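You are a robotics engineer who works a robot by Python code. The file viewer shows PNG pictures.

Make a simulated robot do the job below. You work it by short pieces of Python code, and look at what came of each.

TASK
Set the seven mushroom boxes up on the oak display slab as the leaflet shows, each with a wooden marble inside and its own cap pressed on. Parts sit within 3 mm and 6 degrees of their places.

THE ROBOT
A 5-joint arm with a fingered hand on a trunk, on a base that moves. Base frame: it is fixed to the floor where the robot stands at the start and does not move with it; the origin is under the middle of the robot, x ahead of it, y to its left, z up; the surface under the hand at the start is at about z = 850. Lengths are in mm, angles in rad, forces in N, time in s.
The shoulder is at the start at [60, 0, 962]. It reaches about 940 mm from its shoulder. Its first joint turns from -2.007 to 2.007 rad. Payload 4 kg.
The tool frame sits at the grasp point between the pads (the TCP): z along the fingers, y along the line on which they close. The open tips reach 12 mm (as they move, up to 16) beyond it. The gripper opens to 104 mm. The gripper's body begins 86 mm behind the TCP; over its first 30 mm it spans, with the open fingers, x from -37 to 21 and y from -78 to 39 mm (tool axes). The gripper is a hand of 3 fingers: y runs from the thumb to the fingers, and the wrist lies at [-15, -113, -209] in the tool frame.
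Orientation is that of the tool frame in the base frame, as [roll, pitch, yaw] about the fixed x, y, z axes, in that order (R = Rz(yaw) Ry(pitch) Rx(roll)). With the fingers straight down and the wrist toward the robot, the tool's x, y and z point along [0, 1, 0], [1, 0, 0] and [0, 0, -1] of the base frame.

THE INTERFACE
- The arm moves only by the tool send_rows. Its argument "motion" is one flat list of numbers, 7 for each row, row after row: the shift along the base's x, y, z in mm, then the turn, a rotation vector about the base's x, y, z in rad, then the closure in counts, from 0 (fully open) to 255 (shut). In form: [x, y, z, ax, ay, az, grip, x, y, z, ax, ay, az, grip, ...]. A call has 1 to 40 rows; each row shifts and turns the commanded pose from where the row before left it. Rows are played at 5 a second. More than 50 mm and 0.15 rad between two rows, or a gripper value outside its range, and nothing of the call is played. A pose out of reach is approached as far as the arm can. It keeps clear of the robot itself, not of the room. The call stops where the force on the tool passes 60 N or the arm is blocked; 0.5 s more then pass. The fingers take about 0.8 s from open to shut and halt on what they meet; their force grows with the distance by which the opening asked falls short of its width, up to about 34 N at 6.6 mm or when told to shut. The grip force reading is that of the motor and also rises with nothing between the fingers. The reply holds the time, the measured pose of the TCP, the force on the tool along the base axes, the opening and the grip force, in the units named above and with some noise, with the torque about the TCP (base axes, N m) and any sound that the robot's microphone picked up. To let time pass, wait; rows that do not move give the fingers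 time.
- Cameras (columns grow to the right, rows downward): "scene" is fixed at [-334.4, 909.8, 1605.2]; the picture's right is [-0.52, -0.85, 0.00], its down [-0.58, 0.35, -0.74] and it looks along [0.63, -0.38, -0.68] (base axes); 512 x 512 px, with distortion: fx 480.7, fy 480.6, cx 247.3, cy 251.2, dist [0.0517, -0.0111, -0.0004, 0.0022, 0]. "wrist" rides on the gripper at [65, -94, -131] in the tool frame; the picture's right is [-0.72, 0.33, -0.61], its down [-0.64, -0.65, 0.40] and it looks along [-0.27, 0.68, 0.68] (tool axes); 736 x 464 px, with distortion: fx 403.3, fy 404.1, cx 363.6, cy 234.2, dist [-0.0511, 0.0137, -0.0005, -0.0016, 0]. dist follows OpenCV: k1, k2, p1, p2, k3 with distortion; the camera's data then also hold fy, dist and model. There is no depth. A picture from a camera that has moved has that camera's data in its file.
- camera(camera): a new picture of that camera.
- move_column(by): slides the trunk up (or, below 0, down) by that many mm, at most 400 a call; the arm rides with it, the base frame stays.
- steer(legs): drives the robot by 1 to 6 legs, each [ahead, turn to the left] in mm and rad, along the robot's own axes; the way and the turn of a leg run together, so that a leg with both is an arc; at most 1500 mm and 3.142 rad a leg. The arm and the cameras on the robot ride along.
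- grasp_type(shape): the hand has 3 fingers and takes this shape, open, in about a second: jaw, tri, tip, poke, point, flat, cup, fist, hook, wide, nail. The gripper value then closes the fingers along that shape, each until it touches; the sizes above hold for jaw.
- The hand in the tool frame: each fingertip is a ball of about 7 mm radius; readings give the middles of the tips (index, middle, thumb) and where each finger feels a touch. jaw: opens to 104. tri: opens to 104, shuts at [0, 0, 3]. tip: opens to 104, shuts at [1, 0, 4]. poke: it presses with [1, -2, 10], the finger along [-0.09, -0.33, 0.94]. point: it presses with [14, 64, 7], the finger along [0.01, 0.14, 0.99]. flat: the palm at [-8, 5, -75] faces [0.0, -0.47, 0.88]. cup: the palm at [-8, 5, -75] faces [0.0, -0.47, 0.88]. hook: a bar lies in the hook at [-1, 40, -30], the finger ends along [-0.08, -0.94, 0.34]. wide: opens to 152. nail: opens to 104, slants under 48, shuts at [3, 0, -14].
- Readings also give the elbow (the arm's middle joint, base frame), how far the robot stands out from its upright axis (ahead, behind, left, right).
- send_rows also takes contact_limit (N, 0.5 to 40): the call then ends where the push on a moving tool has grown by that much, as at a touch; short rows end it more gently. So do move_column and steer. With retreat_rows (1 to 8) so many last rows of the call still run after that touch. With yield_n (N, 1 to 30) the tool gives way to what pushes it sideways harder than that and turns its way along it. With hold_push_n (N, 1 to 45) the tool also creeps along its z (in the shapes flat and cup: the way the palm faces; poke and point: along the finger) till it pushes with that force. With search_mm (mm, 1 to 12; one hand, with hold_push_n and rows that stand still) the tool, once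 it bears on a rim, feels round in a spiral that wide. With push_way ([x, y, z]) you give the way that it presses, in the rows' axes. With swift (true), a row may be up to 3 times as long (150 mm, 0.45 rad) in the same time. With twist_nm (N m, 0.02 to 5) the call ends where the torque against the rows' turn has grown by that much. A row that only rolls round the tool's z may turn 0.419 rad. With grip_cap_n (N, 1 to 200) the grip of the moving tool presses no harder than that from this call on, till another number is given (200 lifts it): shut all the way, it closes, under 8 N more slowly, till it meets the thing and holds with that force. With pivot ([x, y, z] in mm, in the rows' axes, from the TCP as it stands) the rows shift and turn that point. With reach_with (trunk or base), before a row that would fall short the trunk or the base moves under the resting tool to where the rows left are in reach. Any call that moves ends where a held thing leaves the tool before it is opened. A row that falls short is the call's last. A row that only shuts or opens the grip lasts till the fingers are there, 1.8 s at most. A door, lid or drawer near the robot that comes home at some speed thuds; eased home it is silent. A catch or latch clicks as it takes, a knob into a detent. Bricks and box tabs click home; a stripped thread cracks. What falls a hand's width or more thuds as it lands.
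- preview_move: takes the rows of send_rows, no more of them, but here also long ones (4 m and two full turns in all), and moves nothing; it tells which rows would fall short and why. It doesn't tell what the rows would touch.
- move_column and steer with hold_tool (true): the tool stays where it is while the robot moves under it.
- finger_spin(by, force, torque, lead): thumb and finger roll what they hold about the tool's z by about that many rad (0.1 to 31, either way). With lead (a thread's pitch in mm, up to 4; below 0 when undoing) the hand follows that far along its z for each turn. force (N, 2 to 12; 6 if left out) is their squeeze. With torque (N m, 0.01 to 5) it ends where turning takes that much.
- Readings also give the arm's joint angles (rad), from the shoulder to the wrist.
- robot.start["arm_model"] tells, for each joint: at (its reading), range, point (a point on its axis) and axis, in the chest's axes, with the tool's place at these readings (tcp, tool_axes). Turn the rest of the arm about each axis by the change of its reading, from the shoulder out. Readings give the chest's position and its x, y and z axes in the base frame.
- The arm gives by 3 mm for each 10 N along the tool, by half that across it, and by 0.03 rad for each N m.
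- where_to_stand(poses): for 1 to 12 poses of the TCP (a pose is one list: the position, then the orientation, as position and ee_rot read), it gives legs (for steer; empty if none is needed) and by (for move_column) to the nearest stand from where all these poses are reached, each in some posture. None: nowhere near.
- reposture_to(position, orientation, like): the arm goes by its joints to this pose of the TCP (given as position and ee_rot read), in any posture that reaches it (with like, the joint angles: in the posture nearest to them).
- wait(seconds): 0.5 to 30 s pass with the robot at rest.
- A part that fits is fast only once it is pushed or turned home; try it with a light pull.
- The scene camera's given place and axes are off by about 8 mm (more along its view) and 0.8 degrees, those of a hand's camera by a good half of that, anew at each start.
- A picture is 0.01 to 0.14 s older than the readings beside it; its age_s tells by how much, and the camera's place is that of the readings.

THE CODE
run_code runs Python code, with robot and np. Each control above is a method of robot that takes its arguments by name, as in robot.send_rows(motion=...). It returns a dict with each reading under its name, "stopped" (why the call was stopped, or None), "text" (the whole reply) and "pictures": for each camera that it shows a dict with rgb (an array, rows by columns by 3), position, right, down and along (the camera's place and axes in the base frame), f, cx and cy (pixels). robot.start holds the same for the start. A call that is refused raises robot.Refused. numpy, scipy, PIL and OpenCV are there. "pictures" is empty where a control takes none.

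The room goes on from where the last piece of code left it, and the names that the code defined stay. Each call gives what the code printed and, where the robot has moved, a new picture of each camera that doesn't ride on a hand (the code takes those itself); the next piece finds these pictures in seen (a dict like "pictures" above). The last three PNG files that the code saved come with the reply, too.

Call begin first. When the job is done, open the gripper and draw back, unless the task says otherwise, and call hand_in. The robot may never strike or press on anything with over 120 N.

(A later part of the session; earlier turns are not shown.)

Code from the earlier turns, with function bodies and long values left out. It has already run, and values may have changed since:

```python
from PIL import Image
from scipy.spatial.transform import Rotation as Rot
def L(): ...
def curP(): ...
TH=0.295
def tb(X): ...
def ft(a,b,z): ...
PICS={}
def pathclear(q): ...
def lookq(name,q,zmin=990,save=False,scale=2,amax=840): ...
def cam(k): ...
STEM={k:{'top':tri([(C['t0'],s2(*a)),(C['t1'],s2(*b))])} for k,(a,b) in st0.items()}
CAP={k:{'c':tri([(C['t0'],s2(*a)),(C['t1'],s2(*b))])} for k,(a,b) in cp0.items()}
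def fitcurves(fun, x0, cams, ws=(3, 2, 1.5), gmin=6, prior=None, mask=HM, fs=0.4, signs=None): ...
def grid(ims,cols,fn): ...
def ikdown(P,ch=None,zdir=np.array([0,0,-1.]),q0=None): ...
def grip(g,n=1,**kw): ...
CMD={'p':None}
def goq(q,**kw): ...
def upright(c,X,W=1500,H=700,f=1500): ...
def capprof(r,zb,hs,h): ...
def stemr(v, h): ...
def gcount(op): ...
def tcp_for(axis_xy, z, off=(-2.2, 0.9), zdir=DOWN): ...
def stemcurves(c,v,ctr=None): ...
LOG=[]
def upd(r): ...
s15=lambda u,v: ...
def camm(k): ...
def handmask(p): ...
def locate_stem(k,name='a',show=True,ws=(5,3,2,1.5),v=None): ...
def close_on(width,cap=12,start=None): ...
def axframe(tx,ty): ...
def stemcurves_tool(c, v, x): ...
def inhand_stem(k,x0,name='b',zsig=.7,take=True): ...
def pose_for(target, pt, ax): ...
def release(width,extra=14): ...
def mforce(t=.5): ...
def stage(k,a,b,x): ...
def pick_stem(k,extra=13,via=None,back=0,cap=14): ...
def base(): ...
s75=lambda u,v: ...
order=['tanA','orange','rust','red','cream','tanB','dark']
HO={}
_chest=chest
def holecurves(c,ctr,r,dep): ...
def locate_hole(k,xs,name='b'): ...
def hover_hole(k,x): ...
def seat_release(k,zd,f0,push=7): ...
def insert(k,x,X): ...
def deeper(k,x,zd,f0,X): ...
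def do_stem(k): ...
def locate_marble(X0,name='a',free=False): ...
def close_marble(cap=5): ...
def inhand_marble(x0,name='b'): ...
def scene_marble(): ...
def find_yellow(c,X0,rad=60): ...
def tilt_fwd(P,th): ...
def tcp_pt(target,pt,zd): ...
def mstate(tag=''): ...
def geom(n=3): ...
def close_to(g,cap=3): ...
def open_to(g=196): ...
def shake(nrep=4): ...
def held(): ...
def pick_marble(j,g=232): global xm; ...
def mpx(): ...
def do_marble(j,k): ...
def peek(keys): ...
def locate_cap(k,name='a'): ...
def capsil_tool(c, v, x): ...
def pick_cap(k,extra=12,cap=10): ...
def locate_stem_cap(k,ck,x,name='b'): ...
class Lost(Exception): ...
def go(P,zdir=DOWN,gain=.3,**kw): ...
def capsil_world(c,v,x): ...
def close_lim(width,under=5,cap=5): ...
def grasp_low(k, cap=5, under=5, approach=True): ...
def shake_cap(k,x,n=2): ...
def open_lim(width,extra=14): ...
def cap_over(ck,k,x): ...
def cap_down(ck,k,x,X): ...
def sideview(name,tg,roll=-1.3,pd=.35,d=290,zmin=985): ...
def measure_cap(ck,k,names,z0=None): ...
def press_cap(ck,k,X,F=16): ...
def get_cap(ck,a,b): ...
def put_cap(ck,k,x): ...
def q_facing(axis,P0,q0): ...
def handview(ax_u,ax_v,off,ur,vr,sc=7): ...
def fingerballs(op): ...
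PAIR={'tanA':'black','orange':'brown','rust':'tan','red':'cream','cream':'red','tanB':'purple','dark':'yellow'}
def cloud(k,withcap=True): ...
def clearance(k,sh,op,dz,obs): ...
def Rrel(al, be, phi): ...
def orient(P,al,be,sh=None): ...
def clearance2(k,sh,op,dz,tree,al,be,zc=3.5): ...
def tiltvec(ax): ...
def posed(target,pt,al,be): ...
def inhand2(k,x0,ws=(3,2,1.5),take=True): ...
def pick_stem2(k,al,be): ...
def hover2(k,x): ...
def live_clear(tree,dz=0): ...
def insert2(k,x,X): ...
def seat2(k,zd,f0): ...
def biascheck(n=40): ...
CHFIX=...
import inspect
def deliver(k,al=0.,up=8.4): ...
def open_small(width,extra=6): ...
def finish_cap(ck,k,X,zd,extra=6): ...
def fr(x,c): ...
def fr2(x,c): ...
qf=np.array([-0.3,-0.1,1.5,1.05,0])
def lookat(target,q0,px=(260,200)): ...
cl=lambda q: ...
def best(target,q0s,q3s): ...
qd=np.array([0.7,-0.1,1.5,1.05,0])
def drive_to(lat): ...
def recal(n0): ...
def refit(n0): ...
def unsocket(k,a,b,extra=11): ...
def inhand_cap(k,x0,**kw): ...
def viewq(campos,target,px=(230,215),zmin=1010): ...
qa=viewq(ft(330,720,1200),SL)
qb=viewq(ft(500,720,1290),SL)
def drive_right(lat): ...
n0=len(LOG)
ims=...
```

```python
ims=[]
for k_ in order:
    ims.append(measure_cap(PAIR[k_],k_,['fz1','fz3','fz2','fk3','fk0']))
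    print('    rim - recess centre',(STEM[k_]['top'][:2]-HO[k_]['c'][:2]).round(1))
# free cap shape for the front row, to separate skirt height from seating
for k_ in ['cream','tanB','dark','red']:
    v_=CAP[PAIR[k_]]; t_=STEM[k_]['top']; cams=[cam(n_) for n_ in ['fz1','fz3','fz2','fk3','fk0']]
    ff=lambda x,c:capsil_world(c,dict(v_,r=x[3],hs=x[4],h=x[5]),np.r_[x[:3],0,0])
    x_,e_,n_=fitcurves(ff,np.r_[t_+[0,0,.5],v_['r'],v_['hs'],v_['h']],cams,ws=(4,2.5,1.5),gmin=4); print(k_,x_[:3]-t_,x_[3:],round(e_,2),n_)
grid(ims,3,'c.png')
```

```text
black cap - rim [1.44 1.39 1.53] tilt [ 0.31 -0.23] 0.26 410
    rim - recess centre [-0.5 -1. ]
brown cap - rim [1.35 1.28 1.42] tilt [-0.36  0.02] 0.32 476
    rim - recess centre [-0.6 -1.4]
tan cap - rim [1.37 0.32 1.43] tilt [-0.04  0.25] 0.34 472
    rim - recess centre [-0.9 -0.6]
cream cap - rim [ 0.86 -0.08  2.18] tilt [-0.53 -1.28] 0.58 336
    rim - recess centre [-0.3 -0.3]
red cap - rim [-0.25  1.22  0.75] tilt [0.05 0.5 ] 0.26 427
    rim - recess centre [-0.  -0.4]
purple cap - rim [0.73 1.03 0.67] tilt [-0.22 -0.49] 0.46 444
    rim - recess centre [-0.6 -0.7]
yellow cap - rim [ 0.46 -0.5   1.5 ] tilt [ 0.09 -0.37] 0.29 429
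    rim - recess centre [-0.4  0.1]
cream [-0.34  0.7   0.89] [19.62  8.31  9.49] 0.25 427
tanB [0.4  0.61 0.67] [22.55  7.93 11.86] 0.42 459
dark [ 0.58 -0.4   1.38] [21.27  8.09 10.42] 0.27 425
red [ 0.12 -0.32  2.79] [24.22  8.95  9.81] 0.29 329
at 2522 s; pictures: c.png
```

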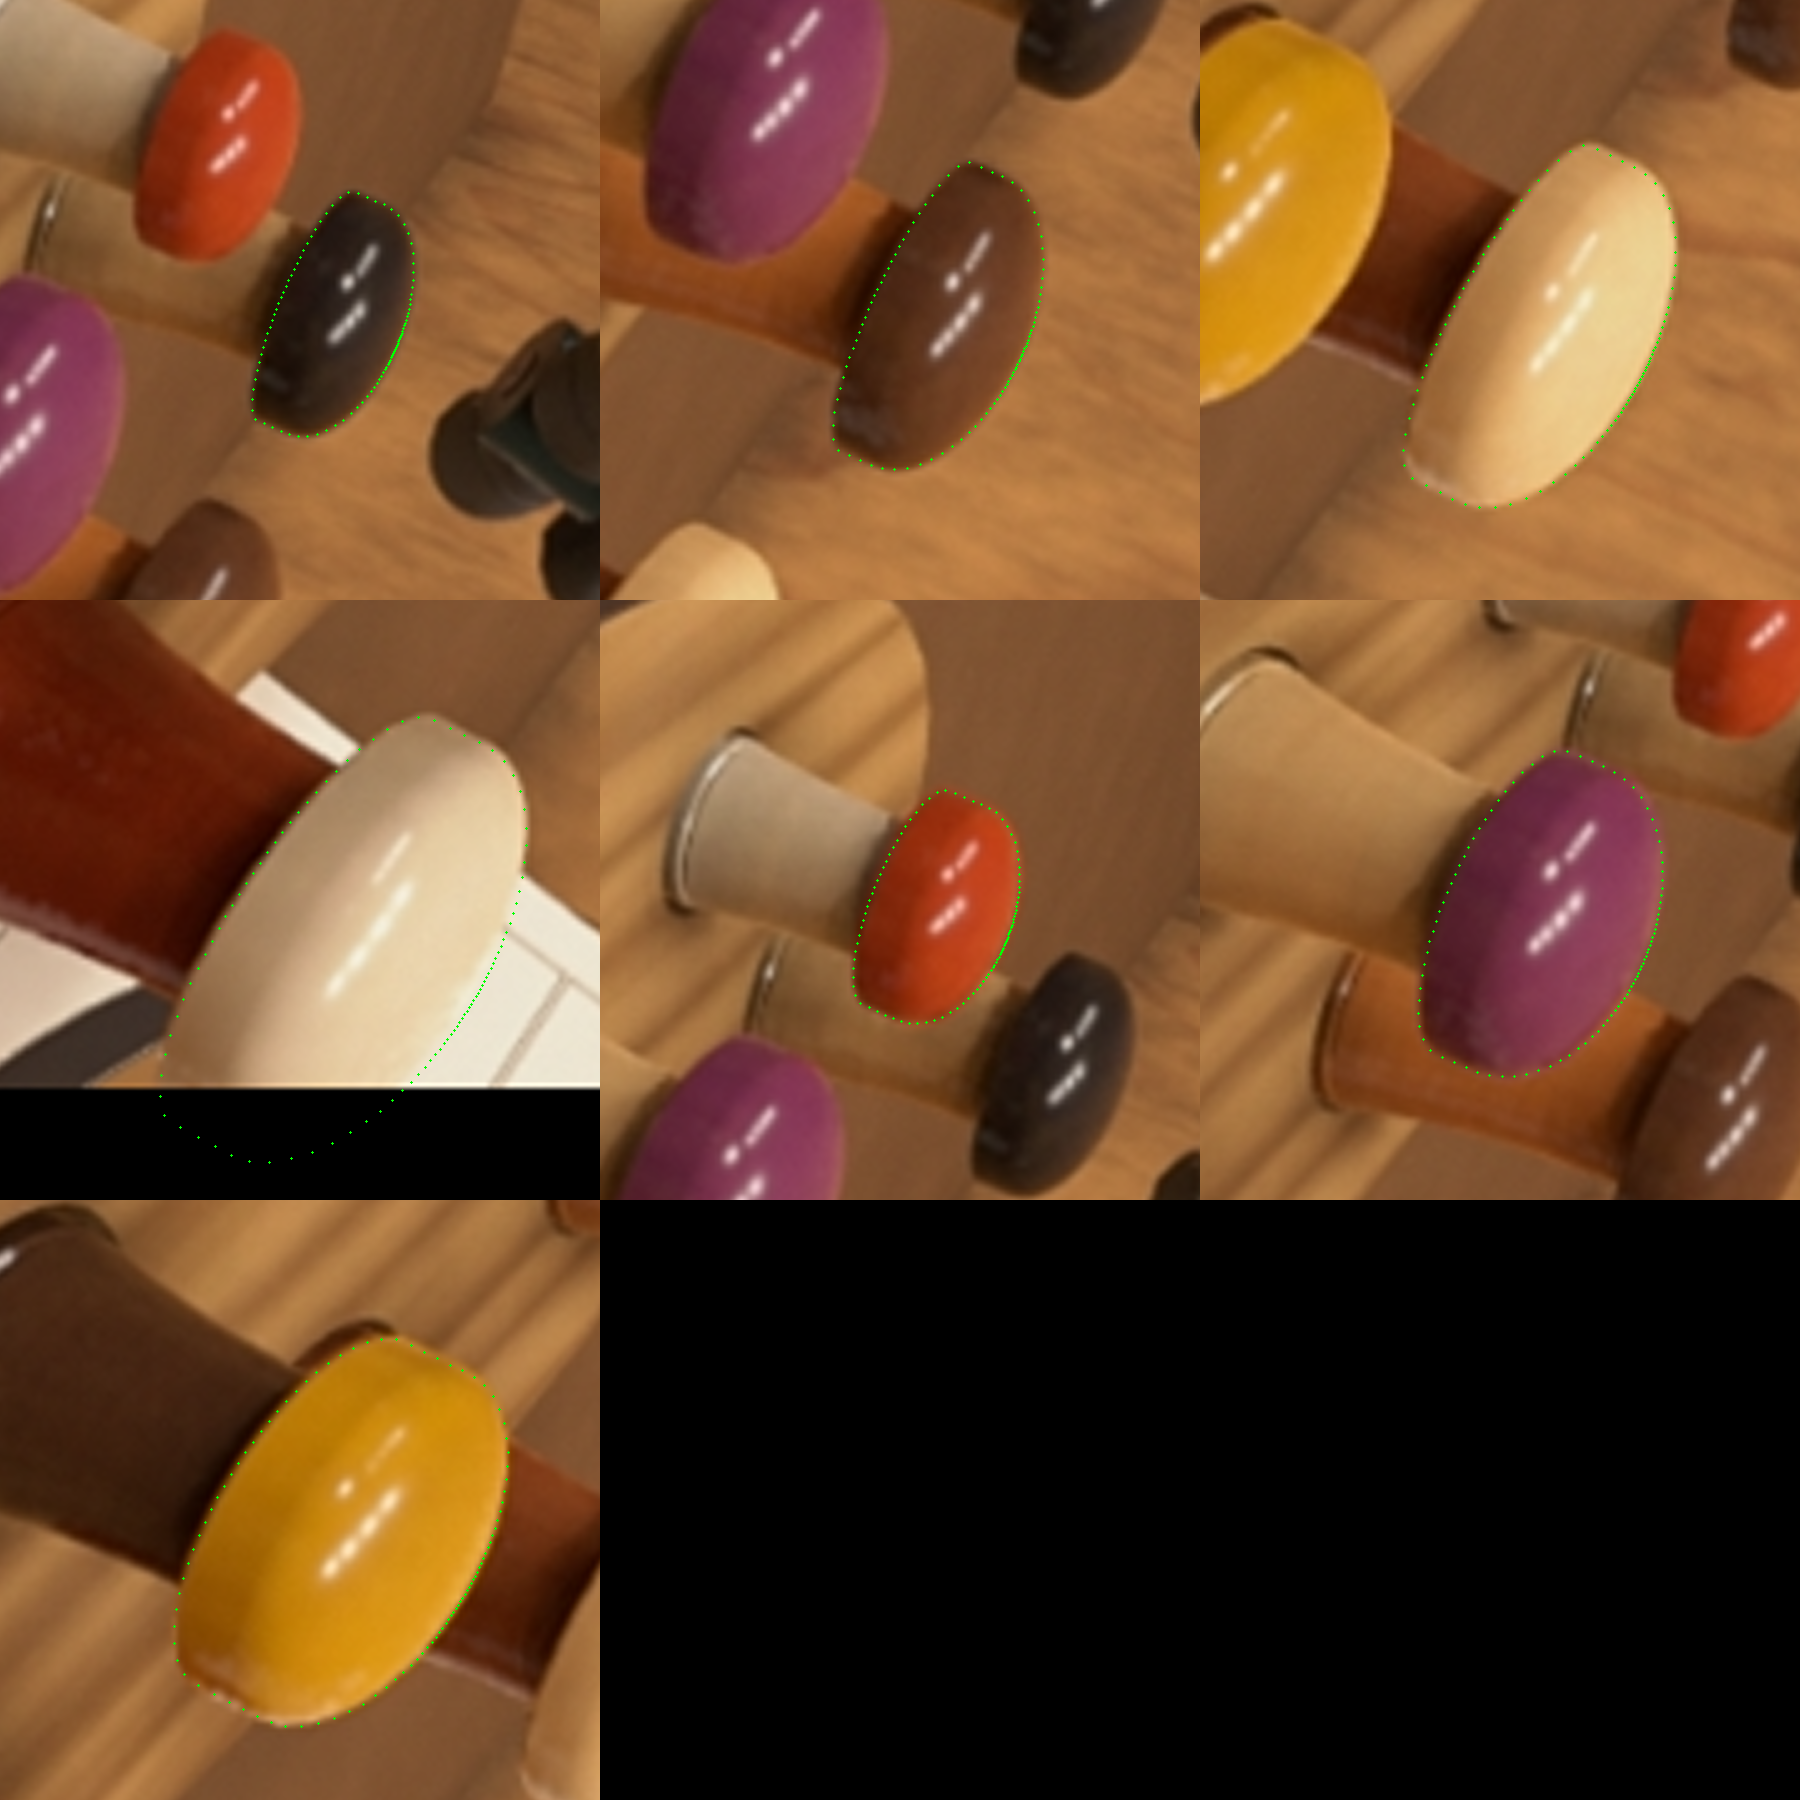

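```python
print([(e['t'],e.get('heard'),tb(np.array(e['position'])).round()) for e in LOG if e.get('heard')])
print(HO['red'])
tgt=STEM['red']['top']-[0,0,15]
goq(ikdown(ft(480,450,1080))[0])
names=[]
for i_,cp in enumerate((ft(380,400,1030),ft(470,330,1040),ft(470,520,1200))):
    q_=viewq(cp,tgt,px=(250,200),zmin=1012)
    pc=pathclear(q_)
    if pc[0]>40 and pc[1]>1003:
        lookq('r%d'%i_,q_,zmin=1003); names.append('r%d'%i_)
im=measure_cap('cream','red',names); im2=measure_cap('yellow','dark',names); im3=measure_cap('tan','rust',names)
ims=[upright(cam(n_),tgt,W=900,H=600,f=1700) for n_ in names[:2]]
Image.fromarray(np.hstack([np.array(i) for i in ims])).save('side.png')
```

```text
[(1038.2, 'thud', array([ 563.,  212., 1031.])), (1215.6, 'snap', array([545., 845., 950.])), (1342.4, 'snap', array([561., 758., 963.])), (1443.5, 'snap', array([565., 670., 959.])), (1553.6, 'snap', array([552., 584., 950.])), (1962.0, 'thud', array([ 538.,   26., 1008.])), (2114.6, 'snap', array([480., 713., 945.])), (2331.1, 'snap', array([490., 625., 941.])), (2444.0, 'snap', array([487., 803., 938.]))]
{'c': array([362.  , 717.54, 893.32]), 'r': np.float64(20.63000333147746)}
[-0.53 -0.09  2.47 -0.32 -1.58] cam [ 342.87  447.29 1057.14] tcp [ 493.09  532.38 1039.52] [[250.02 198.51]] (208, 1011, 560, 426)
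r0 [-0.53 -0.09  2.47 -0.32 -1.58] (208, 1011, 560, 426)
[-0.55 -0.08  2.36 -0.11 -1.75] cam [ 360.08  450.33 1087.4 ] tcp [ 500.27  545.39 1049.65] [[251.33 196.96]] (226, 1010, 513, 428)
r1 [-0.55 -0.08  2.36 -0.11 -1.75] (226, 1010, 513, 428)
[-0.55  0.34  1.52  0.93 -1.73] cam [ 470.  520. 1200.] tcp [ 566.11  586.94 1071.94] [[250.24 200.  ]] (187, 1010, 595, 428)
r2 [-0.55  0.34  1.52  0.93 -1.73] (187, 1010, 595, 428)
cream cap - rim [-0.02  0.29  1.65] tilt [ 0.08 -0.11] 0.31 269
yellow cap - rim [ 0.02 -0.06  1.11] tilt [0.2 0.1] 0.26 271
tan cap - rim [0.66 0.95 1.16] tilt [-0.45  0.06] 0.23 197
at 2534 s; pictures: scene, side.png
```

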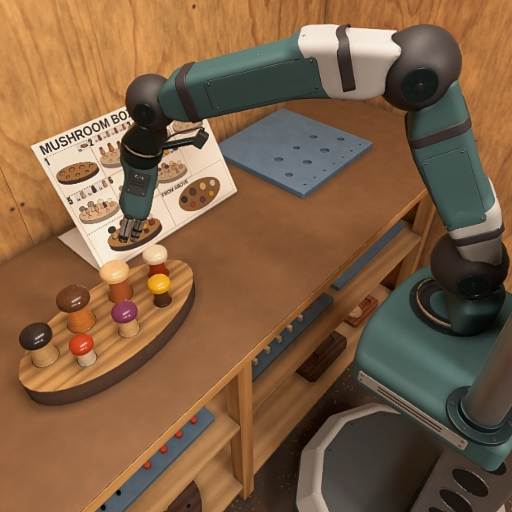

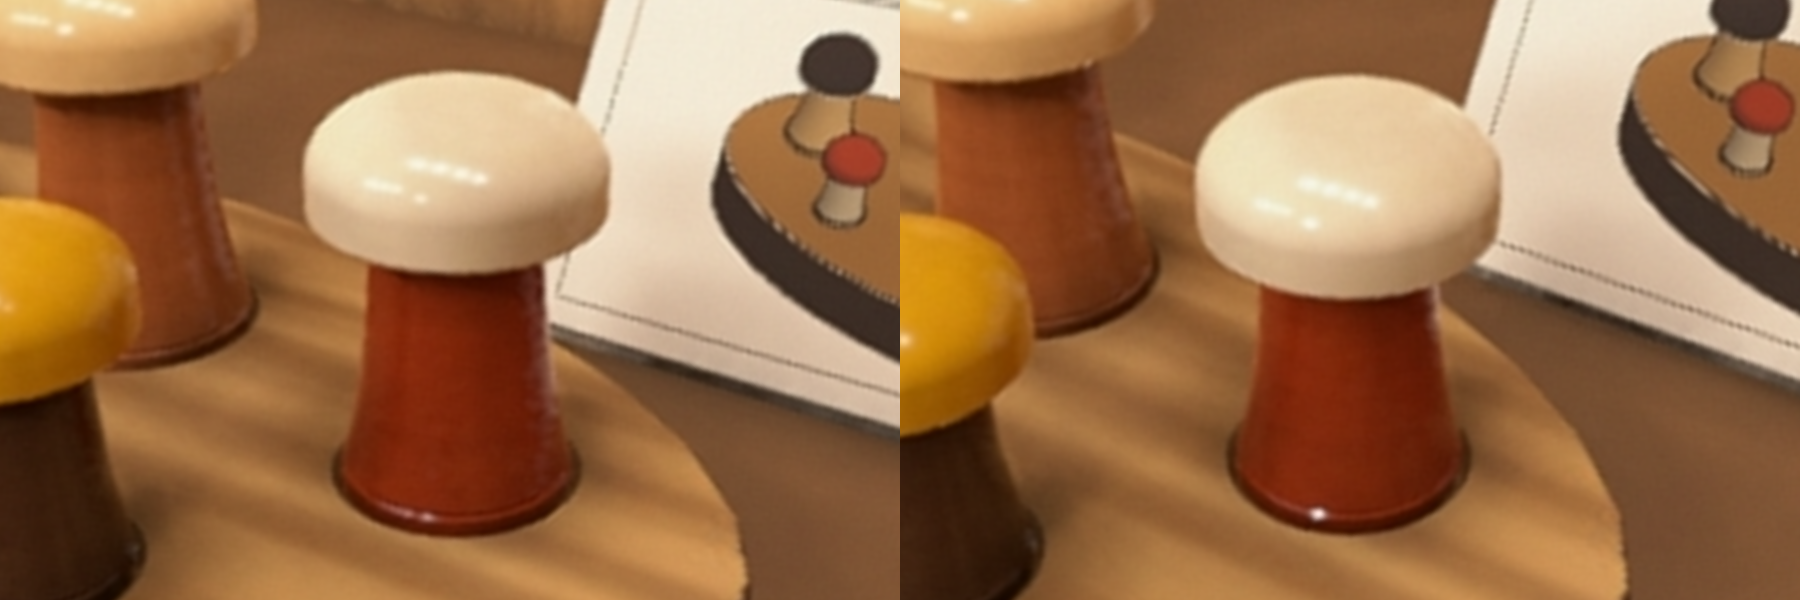

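```python
q_=ikdown(ft(480,450,1080))[0]; print(pathclear(q_)); goq(q_)
q_=np.array([0.1,-0.15,1.5,1.1,0]); print(pathclear(q_)); goq(q_); grip(0,grip_cap_n=10); upd(robot.wait(seconds=3))
print(tb(curP()),L()['opening'],L().get('touch'))
s=robot.camera(camera='scene')['pictures']['scene']['rgb']; Image.fromarray(s[70:420,0:400]).resize((1400,1225),Image.BICUBIC).save('s.png')
```

```text
(190, 1021, 594, 429)
(219, 1071, 593, 255)
[ 505.11  290.6  1303.3 ] 98.0 None
at 2544 s; pictures: scene, s.png
```

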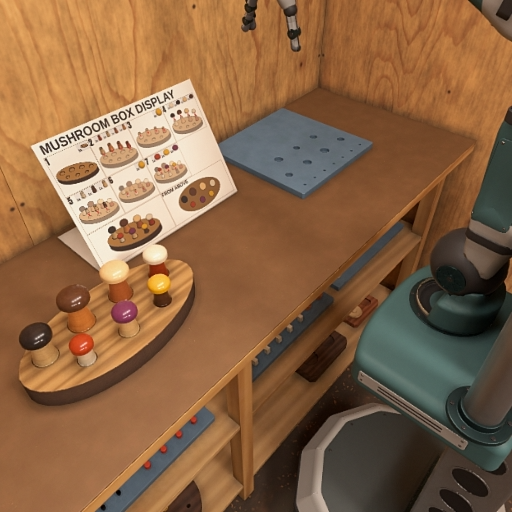

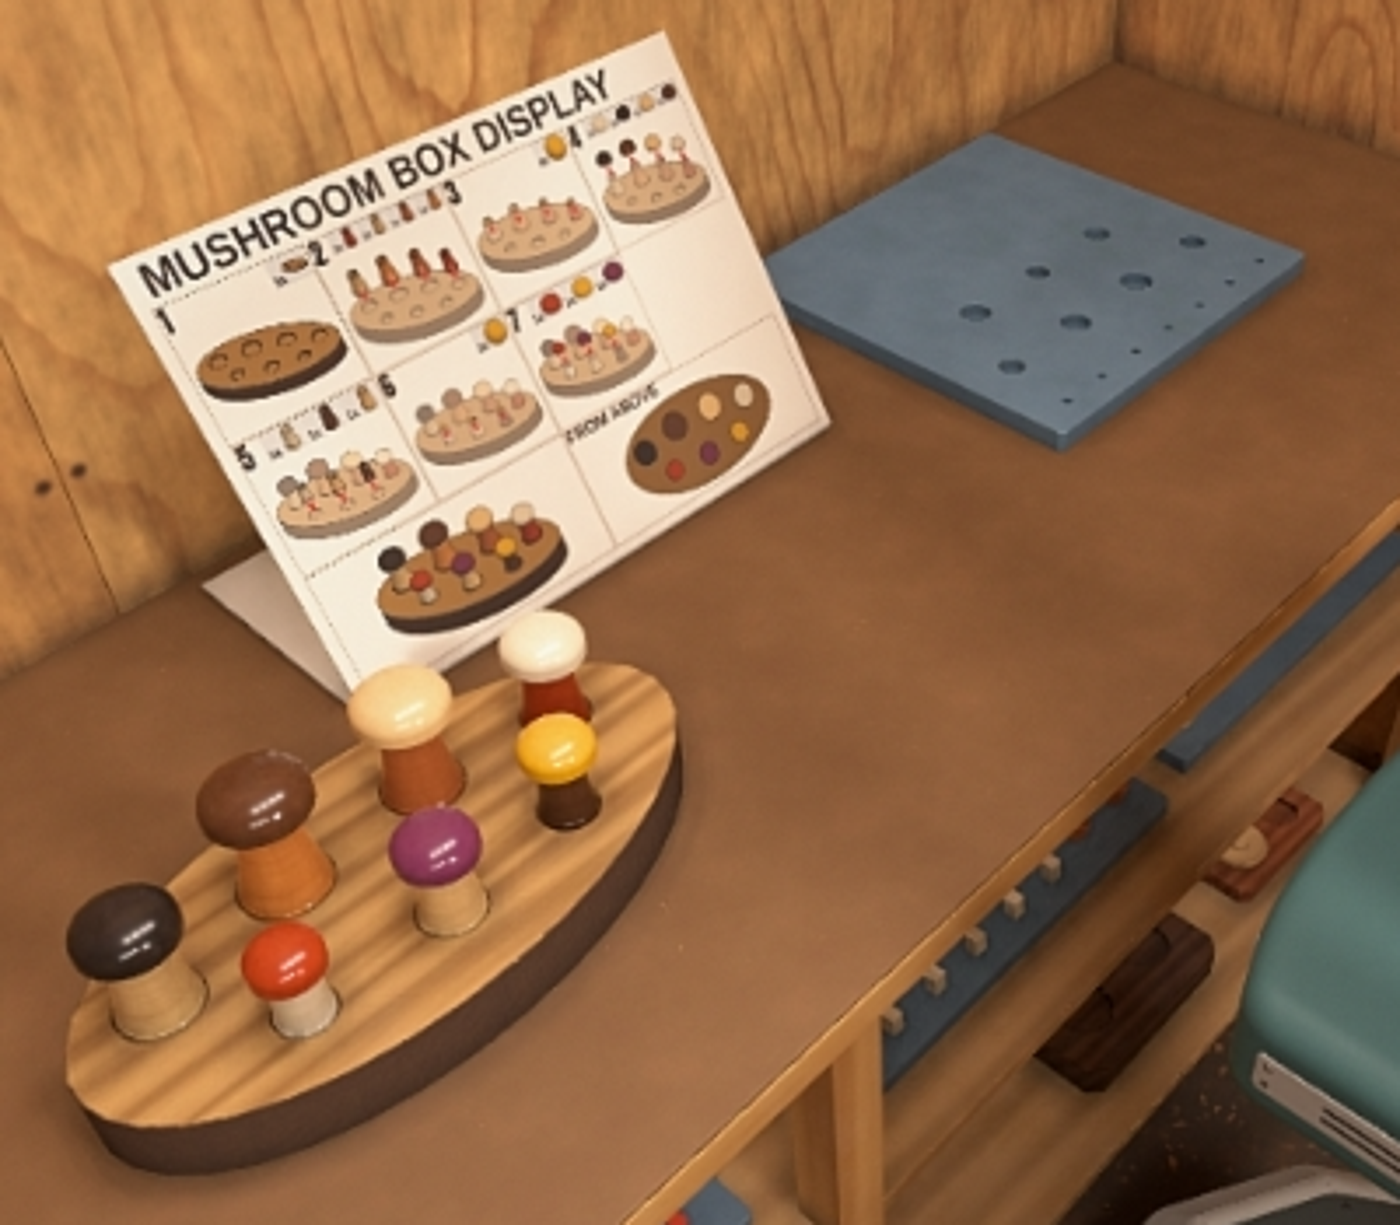

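Request:
hand_in()

```text
Handed in.
```

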